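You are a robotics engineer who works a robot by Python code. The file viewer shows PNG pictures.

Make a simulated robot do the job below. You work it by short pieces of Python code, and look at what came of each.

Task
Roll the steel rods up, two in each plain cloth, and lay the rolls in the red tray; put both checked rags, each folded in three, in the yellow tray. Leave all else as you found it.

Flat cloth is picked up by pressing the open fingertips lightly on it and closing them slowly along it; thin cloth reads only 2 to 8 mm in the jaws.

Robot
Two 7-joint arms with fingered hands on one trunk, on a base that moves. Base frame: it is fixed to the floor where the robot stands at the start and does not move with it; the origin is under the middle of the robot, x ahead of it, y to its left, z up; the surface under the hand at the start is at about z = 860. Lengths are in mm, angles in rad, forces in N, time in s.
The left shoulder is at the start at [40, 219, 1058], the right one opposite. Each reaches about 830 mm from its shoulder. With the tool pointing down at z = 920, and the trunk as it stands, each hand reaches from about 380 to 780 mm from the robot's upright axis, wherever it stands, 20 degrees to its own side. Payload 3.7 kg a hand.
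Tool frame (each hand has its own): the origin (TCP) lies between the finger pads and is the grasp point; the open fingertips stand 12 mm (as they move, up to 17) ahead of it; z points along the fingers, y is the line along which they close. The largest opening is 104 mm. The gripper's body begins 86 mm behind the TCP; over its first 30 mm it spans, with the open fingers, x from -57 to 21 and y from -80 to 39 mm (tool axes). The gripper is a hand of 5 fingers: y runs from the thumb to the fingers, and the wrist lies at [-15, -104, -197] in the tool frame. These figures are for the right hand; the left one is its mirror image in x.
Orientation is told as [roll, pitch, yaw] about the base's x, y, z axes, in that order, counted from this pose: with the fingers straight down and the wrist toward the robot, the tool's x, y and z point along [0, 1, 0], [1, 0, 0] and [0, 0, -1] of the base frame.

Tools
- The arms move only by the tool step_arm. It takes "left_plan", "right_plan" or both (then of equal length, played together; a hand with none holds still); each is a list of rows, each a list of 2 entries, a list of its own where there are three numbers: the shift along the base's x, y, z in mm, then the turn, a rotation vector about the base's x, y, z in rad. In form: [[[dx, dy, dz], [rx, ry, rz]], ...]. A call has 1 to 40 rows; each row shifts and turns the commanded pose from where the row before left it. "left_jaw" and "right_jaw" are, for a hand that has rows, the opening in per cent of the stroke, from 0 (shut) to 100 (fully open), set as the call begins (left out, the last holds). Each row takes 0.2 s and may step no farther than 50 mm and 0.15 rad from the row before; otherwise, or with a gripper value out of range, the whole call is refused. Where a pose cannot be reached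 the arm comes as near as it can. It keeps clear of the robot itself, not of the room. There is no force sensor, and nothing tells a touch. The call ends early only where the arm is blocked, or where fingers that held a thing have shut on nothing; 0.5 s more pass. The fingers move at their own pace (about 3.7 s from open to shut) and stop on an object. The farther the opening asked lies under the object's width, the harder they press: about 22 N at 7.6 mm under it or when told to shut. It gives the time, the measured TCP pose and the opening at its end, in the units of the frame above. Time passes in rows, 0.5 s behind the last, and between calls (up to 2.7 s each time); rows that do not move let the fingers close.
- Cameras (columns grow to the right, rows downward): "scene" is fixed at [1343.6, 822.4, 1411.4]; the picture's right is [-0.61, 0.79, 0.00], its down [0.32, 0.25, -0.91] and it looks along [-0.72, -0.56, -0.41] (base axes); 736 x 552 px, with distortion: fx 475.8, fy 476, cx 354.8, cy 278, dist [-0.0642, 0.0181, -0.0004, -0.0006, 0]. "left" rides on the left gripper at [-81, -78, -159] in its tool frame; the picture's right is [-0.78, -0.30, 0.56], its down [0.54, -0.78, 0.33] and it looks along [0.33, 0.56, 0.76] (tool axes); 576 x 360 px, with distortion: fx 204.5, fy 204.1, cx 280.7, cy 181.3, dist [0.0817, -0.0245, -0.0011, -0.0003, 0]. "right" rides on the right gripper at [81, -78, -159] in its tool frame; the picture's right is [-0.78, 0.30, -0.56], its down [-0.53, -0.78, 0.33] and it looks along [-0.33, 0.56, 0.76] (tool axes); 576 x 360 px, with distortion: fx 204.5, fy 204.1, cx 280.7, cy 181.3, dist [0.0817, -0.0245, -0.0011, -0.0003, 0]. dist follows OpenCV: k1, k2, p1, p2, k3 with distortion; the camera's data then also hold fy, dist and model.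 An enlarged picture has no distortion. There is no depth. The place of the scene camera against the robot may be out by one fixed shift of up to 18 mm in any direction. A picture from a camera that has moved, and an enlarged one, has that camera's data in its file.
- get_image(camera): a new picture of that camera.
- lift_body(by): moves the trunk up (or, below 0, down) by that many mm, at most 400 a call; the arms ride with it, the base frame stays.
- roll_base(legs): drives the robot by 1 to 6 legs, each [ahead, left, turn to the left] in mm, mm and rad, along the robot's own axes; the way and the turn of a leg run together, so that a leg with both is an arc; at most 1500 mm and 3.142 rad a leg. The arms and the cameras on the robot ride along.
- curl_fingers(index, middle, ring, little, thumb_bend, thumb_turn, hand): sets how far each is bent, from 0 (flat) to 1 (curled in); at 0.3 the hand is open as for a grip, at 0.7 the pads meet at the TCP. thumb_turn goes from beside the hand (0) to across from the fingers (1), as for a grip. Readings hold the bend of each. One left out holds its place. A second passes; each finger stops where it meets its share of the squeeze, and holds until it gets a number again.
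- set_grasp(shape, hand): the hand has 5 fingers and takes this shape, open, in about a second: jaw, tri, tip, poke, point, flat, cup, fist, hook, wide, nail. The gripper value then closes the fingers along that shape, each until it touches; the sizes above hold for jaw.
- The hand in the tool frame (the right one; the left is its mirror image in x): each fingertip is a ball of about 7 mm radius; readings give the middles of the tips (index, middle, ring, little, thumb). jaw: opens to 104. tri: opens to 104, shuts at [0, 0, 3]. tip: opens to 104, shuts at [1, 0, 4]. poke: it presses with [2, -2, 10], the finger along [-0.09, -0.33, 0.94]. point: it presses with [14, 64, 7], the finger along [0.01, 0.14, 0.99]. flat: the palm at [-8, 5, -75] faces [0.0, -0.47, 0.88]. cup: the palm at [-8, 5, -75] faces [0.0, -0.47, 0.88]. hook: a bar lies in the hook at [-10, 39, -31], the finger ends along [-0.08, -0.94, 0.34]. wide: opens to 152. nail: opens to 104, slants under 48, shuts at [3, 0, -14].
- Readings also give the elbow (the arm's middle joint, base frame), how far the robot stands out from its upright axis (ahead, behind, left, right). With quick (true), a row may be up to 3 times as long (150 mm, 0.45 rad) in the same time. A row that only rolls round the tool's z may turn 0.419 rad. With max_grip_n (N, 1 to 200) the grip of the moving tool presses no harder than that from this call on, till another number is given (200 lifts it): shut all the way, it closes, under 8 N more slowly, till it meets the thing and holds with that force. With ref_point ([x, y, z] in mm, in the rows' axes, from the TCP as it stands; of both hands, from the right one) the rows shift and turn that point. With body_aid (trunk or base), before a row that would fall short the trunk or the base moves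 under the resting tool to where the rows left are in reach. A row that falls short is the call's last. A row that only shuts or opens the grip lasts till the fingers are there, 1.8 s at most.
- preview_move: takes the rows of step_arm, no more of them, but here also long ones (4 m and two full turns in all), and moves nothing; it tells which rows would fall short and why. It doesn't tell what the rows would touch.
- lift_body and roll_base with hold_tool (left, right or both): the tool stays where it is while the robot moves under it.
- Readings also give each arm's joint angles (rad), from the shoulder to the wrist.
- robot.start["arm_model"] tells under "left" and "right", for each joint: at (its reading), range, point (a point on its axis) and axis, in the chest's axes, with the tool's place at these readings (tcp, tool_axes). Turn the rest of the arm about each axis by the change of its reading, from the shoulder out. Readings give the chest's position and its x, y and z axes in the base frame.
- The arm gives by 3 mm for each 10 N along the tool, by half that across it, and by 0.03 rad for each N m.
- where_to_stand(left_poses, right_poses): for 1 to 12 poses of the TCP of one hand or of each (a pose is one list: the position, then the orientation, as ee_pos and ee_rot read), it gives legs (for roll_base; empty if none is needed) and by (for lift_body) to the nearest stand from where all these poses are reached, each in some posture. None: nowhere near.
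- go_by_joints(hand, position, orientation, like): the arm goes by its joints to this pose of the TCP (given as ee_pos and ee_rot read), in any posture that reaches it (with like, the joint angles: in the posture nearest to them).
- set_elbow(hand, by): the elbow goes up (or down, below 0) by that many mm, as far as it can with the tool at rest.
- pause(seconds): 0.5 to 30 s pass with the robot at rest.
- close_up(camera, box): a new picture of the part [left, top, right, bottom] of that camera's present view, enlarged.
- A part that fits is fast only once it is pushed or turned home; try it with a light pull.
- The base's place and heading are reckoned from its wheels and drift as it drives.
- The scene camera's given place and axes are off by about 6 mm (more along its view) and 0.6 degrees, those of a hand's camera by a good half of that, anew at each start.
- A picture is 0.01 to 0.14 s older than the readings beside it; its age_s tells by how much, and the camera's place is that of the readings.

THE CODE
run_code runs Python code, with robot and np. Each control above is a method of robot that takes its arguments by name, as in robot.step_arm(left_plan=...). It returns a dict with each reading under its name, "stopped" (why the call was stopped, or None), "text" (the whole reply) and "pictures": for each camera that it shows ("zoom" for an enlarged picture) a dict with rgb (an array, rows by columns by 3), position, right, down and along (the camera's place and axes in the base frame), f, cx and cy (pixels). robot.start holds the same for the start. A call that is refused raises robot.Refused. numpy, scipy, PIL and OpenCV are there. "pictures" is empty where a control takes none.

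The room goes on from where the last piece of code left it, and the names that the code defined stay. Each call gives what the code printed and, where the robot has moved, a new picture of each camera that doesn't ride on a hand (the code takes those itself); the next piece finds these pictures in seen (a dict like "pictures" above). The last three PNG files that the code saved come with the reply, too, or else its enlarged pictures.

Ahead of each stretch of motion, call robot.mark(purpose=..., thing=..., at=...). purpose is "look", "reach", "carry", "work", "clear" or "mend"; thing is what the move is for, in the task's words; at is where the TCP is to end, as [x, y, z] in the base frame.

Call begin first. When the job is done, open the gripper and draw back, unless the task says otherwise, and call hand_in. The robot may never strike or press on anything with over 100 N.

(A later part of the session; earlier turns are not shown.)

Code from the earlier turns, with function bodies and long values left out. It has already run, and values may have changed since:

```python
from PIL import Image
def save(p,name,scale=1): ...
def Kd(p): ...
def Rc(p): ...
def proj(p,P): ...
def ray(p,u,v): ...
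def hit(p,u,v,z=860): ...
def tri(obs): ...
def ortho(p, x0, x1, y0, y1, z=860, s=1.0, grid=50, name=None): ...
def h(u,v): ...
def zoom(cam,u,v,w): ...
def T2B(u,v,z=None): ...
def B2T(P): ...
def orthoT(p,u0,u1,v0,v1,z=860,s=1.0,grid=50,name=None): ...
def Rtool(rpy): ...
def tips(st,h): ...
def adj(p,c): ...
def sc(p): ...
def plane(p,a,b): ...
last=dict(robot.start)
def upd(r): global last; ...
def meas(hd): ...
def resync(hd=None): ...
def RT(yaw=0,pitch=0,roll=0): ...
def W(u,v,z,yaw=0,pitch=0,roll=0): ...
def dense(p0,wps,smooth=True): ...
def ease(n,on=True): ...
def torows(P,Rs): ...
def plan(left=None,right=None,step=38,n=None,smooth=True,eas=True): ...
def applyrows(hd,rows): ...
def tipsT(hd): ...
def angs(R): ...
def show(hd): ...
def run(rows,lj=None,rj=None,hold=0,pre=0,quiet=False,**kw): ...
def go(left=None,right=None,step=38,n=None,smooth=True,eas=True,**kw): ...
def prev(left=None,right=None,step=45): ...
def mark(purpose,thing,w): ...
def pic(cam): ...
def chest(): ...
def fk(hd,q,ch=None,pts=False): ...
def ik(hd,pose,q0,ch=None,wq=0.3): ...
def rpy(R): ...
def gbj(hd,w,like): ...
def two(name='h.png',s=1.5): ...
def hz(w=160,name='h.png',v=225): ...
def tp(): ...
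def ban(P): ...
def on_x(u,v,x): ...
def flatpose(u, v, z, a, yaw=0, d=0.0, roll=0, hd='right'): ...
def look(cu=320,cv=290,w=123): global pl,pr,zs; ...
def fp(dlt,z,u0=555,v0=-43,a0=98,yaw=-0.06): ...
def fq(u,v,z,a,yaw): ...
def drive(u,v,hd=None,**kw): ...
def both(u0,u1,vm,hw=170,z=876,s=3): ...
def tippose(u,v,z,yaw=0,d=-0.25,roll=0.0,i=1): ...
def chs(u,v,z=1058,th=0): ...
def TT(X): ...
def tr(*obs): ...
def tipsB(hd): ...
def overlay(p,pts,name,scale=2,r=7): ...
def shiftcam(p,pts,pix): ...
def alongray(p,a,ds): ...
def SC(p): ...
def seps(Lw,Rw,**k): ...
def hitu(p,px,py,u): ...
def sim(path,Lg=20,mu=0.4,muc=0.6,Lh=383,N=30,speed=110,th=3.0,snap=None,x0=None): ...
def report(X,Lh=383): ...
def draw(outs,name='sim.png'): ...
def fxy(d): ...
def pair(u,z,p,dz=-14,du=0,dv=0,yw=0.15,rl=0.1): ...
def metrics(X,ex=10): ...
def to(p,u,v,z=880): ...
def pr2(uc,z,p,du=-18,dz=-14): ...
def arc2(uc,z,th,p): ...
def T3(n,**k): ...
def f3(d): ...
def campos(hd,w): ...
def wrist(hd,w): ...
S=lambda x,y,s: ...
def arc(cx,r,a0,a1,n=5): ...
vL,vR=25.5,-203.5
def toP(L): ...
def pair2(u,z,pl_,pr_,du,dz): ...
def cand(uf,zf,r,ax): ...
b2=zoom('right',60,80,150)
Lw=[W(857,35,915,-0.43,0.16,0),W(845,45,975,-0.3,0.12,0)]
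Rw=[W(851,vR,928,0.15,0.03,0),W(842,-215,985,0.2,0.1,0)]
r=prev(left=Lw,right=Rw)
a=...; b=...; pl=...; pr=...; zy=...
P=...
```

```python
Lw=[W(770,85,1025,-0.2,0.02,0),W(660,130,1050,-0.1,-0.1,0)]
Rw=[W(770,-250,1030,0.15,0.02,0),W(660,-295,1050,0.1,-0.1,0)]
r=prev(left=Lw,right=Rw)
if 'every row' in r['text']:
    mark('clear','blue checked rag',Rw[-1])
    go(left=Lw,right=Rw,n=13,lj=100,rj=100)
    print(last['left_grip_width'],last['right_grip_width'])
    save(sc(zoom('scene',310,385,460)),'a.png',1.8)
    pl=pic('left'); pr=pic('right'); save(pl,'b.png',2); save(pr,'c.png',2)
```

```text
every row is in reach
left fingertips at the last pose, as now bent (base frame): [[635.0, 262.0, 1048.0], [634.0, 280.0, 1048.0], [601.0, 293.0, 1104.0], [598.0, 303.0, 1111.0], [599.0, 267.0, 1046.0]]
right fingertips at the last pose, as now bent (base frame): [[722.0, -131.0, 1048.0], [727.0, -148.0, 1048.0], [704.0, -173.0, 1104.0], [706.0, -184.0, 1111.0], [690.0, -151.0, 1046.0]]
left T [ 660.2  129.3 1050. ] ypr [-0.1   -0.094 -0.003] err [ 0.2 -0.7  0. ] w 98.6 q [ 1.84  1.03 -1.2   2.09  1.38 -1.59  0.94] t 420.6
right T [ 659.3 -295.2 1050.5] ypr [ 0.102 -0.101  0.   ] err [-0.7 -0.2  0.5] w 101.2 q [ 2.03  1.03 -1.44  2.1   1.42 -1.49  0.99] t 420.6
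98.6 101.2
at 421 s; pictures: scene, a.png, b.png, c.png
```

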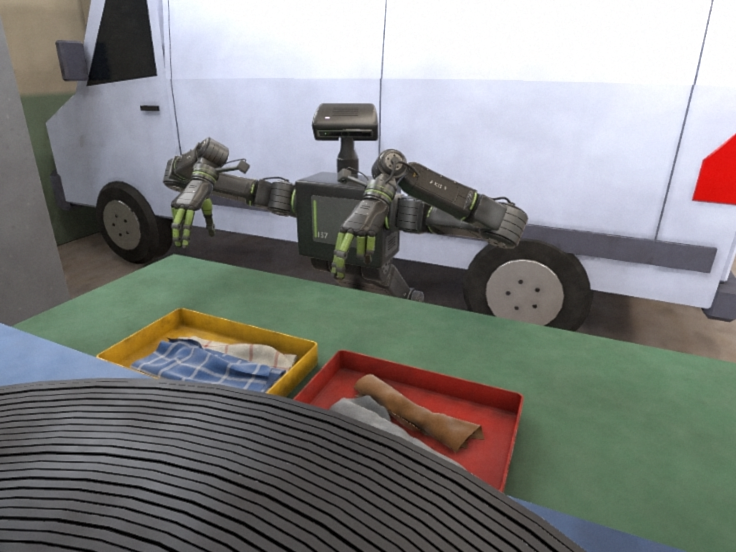

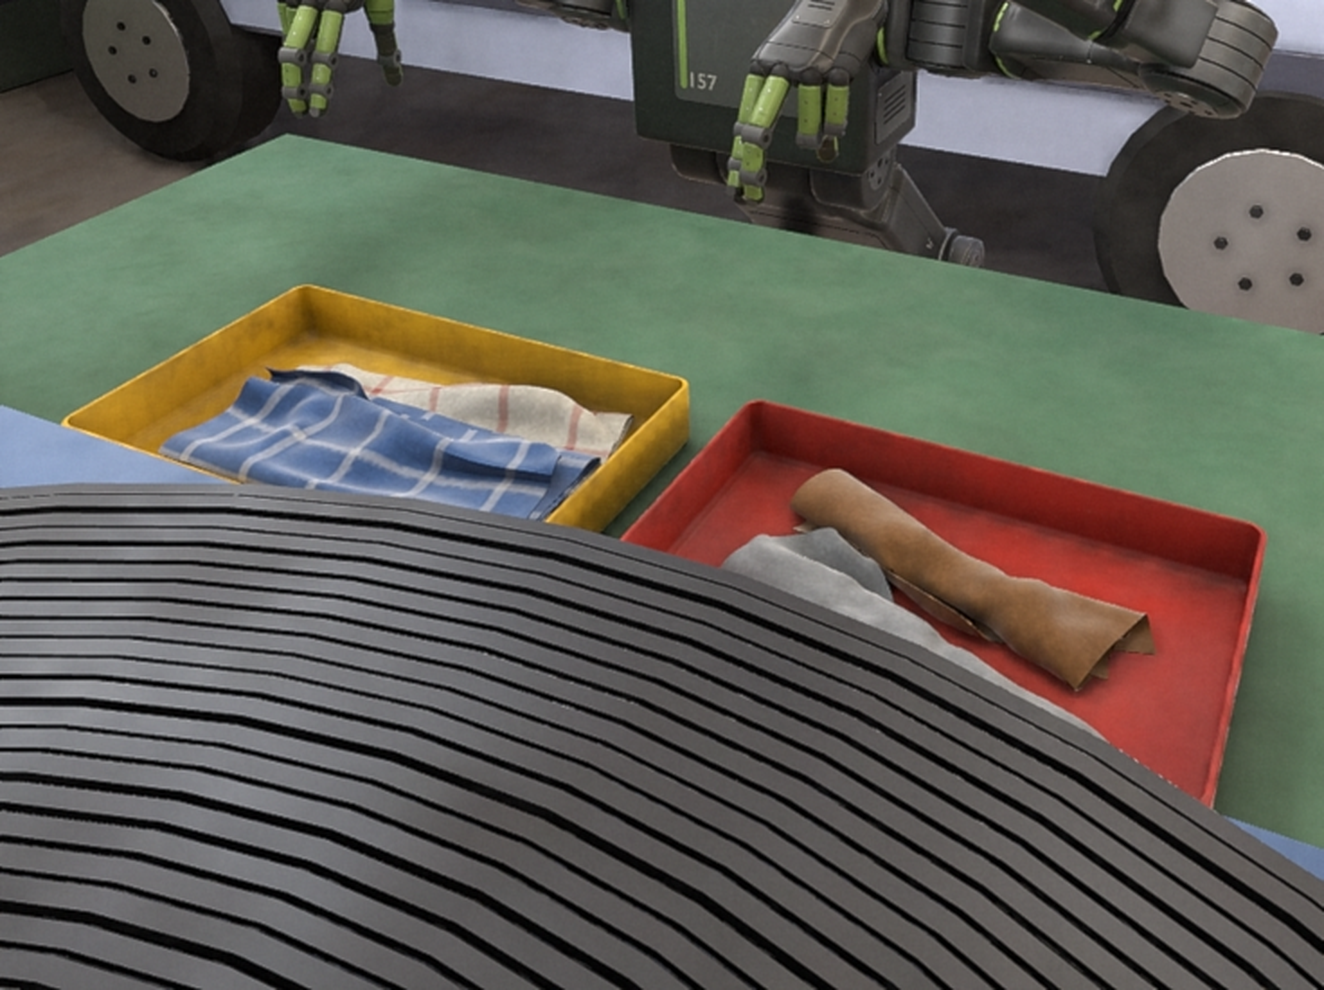

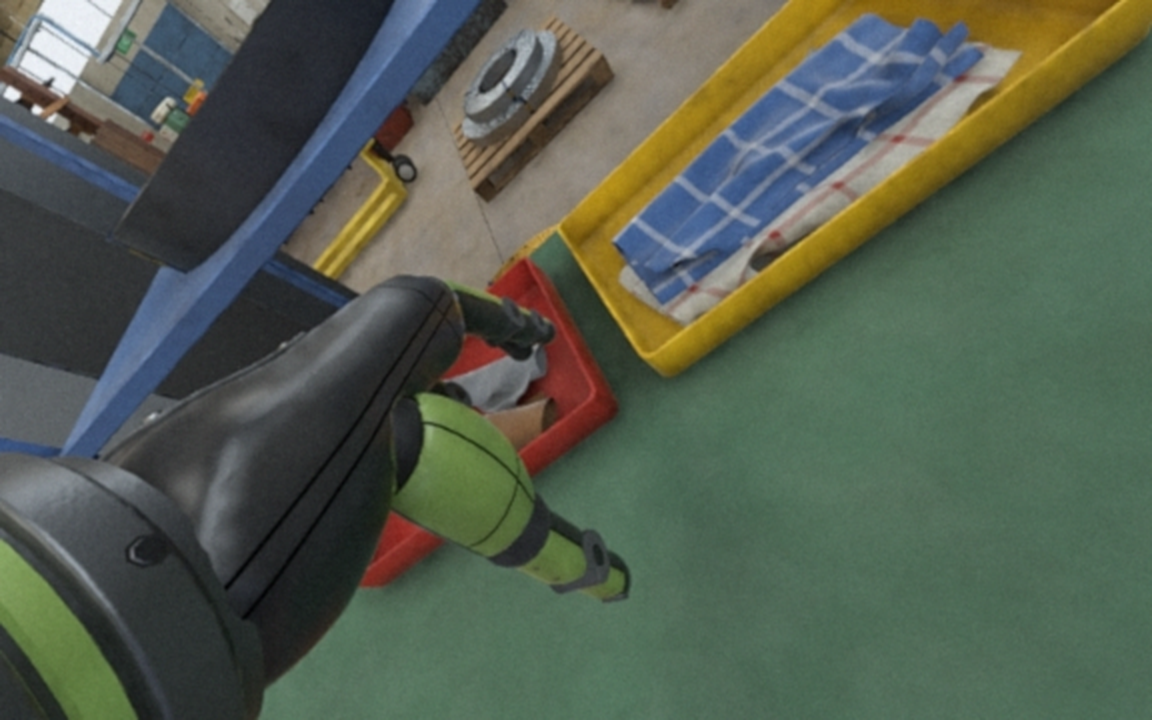

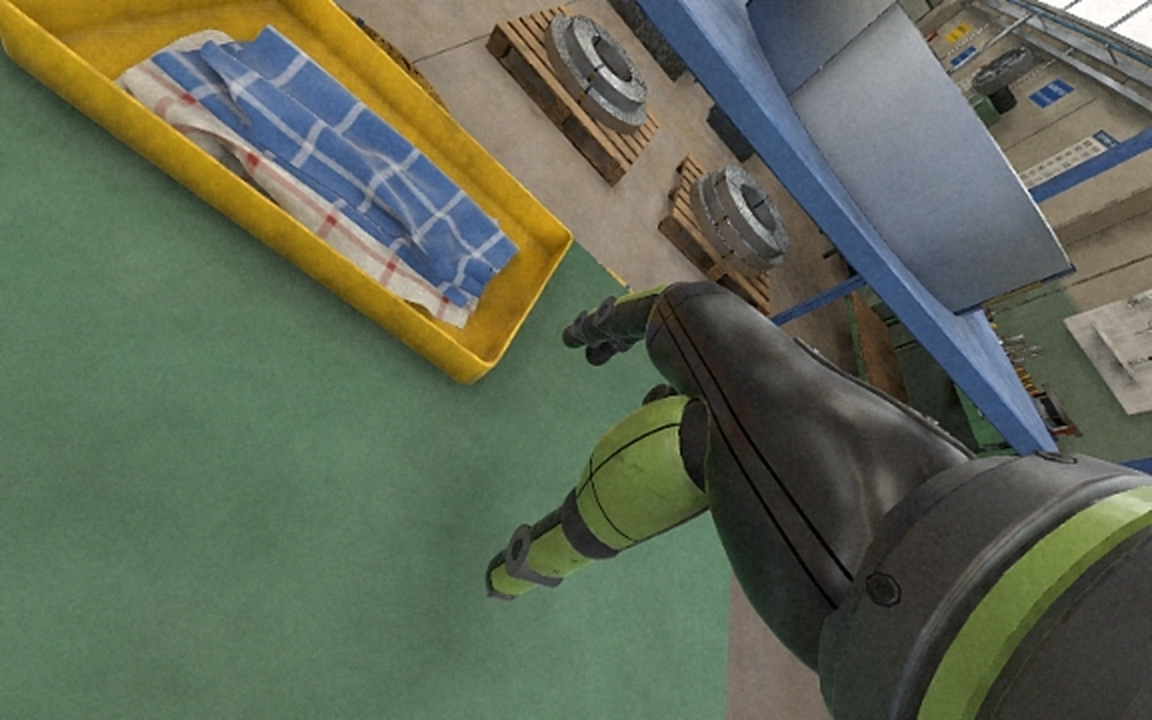

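```python
s0=robot.start['pictures']['scene']['rgb']; s1=pic('scene')['rgb']
im=np.vstack([s0[240:552],s1[240:552]])
Image.fromarray(im).resize((1325,1123),Image.LANCZOS).save('a.png')
```

```text
at 421 s; pictures: a.png
```

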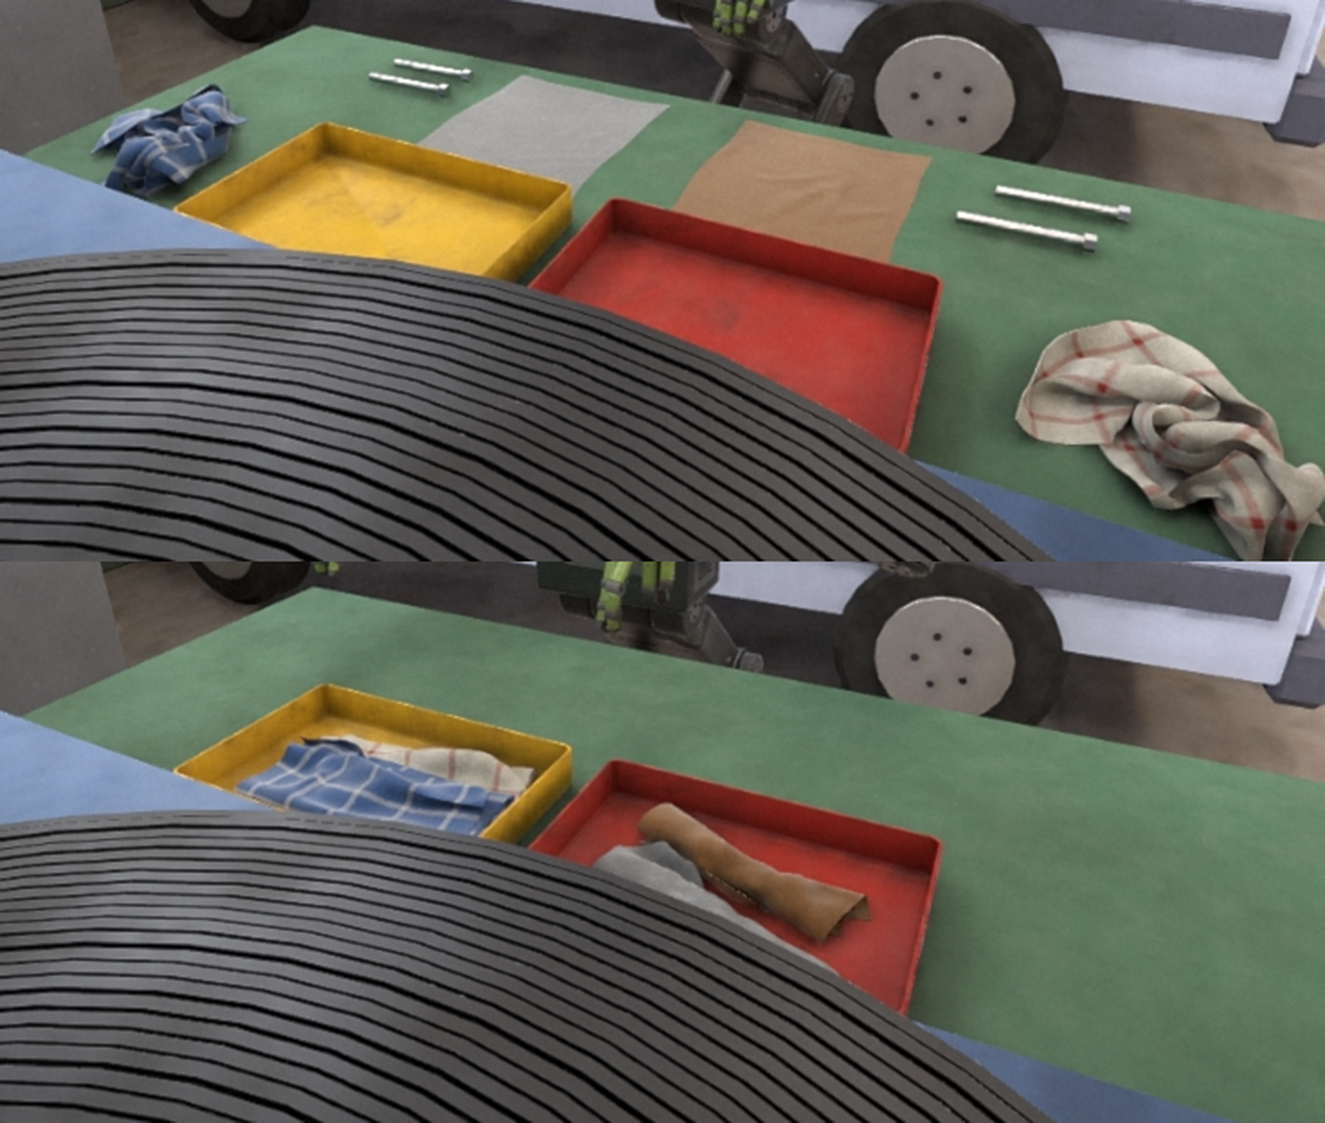

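Request:
hand_in()

```text
Handed in.
```

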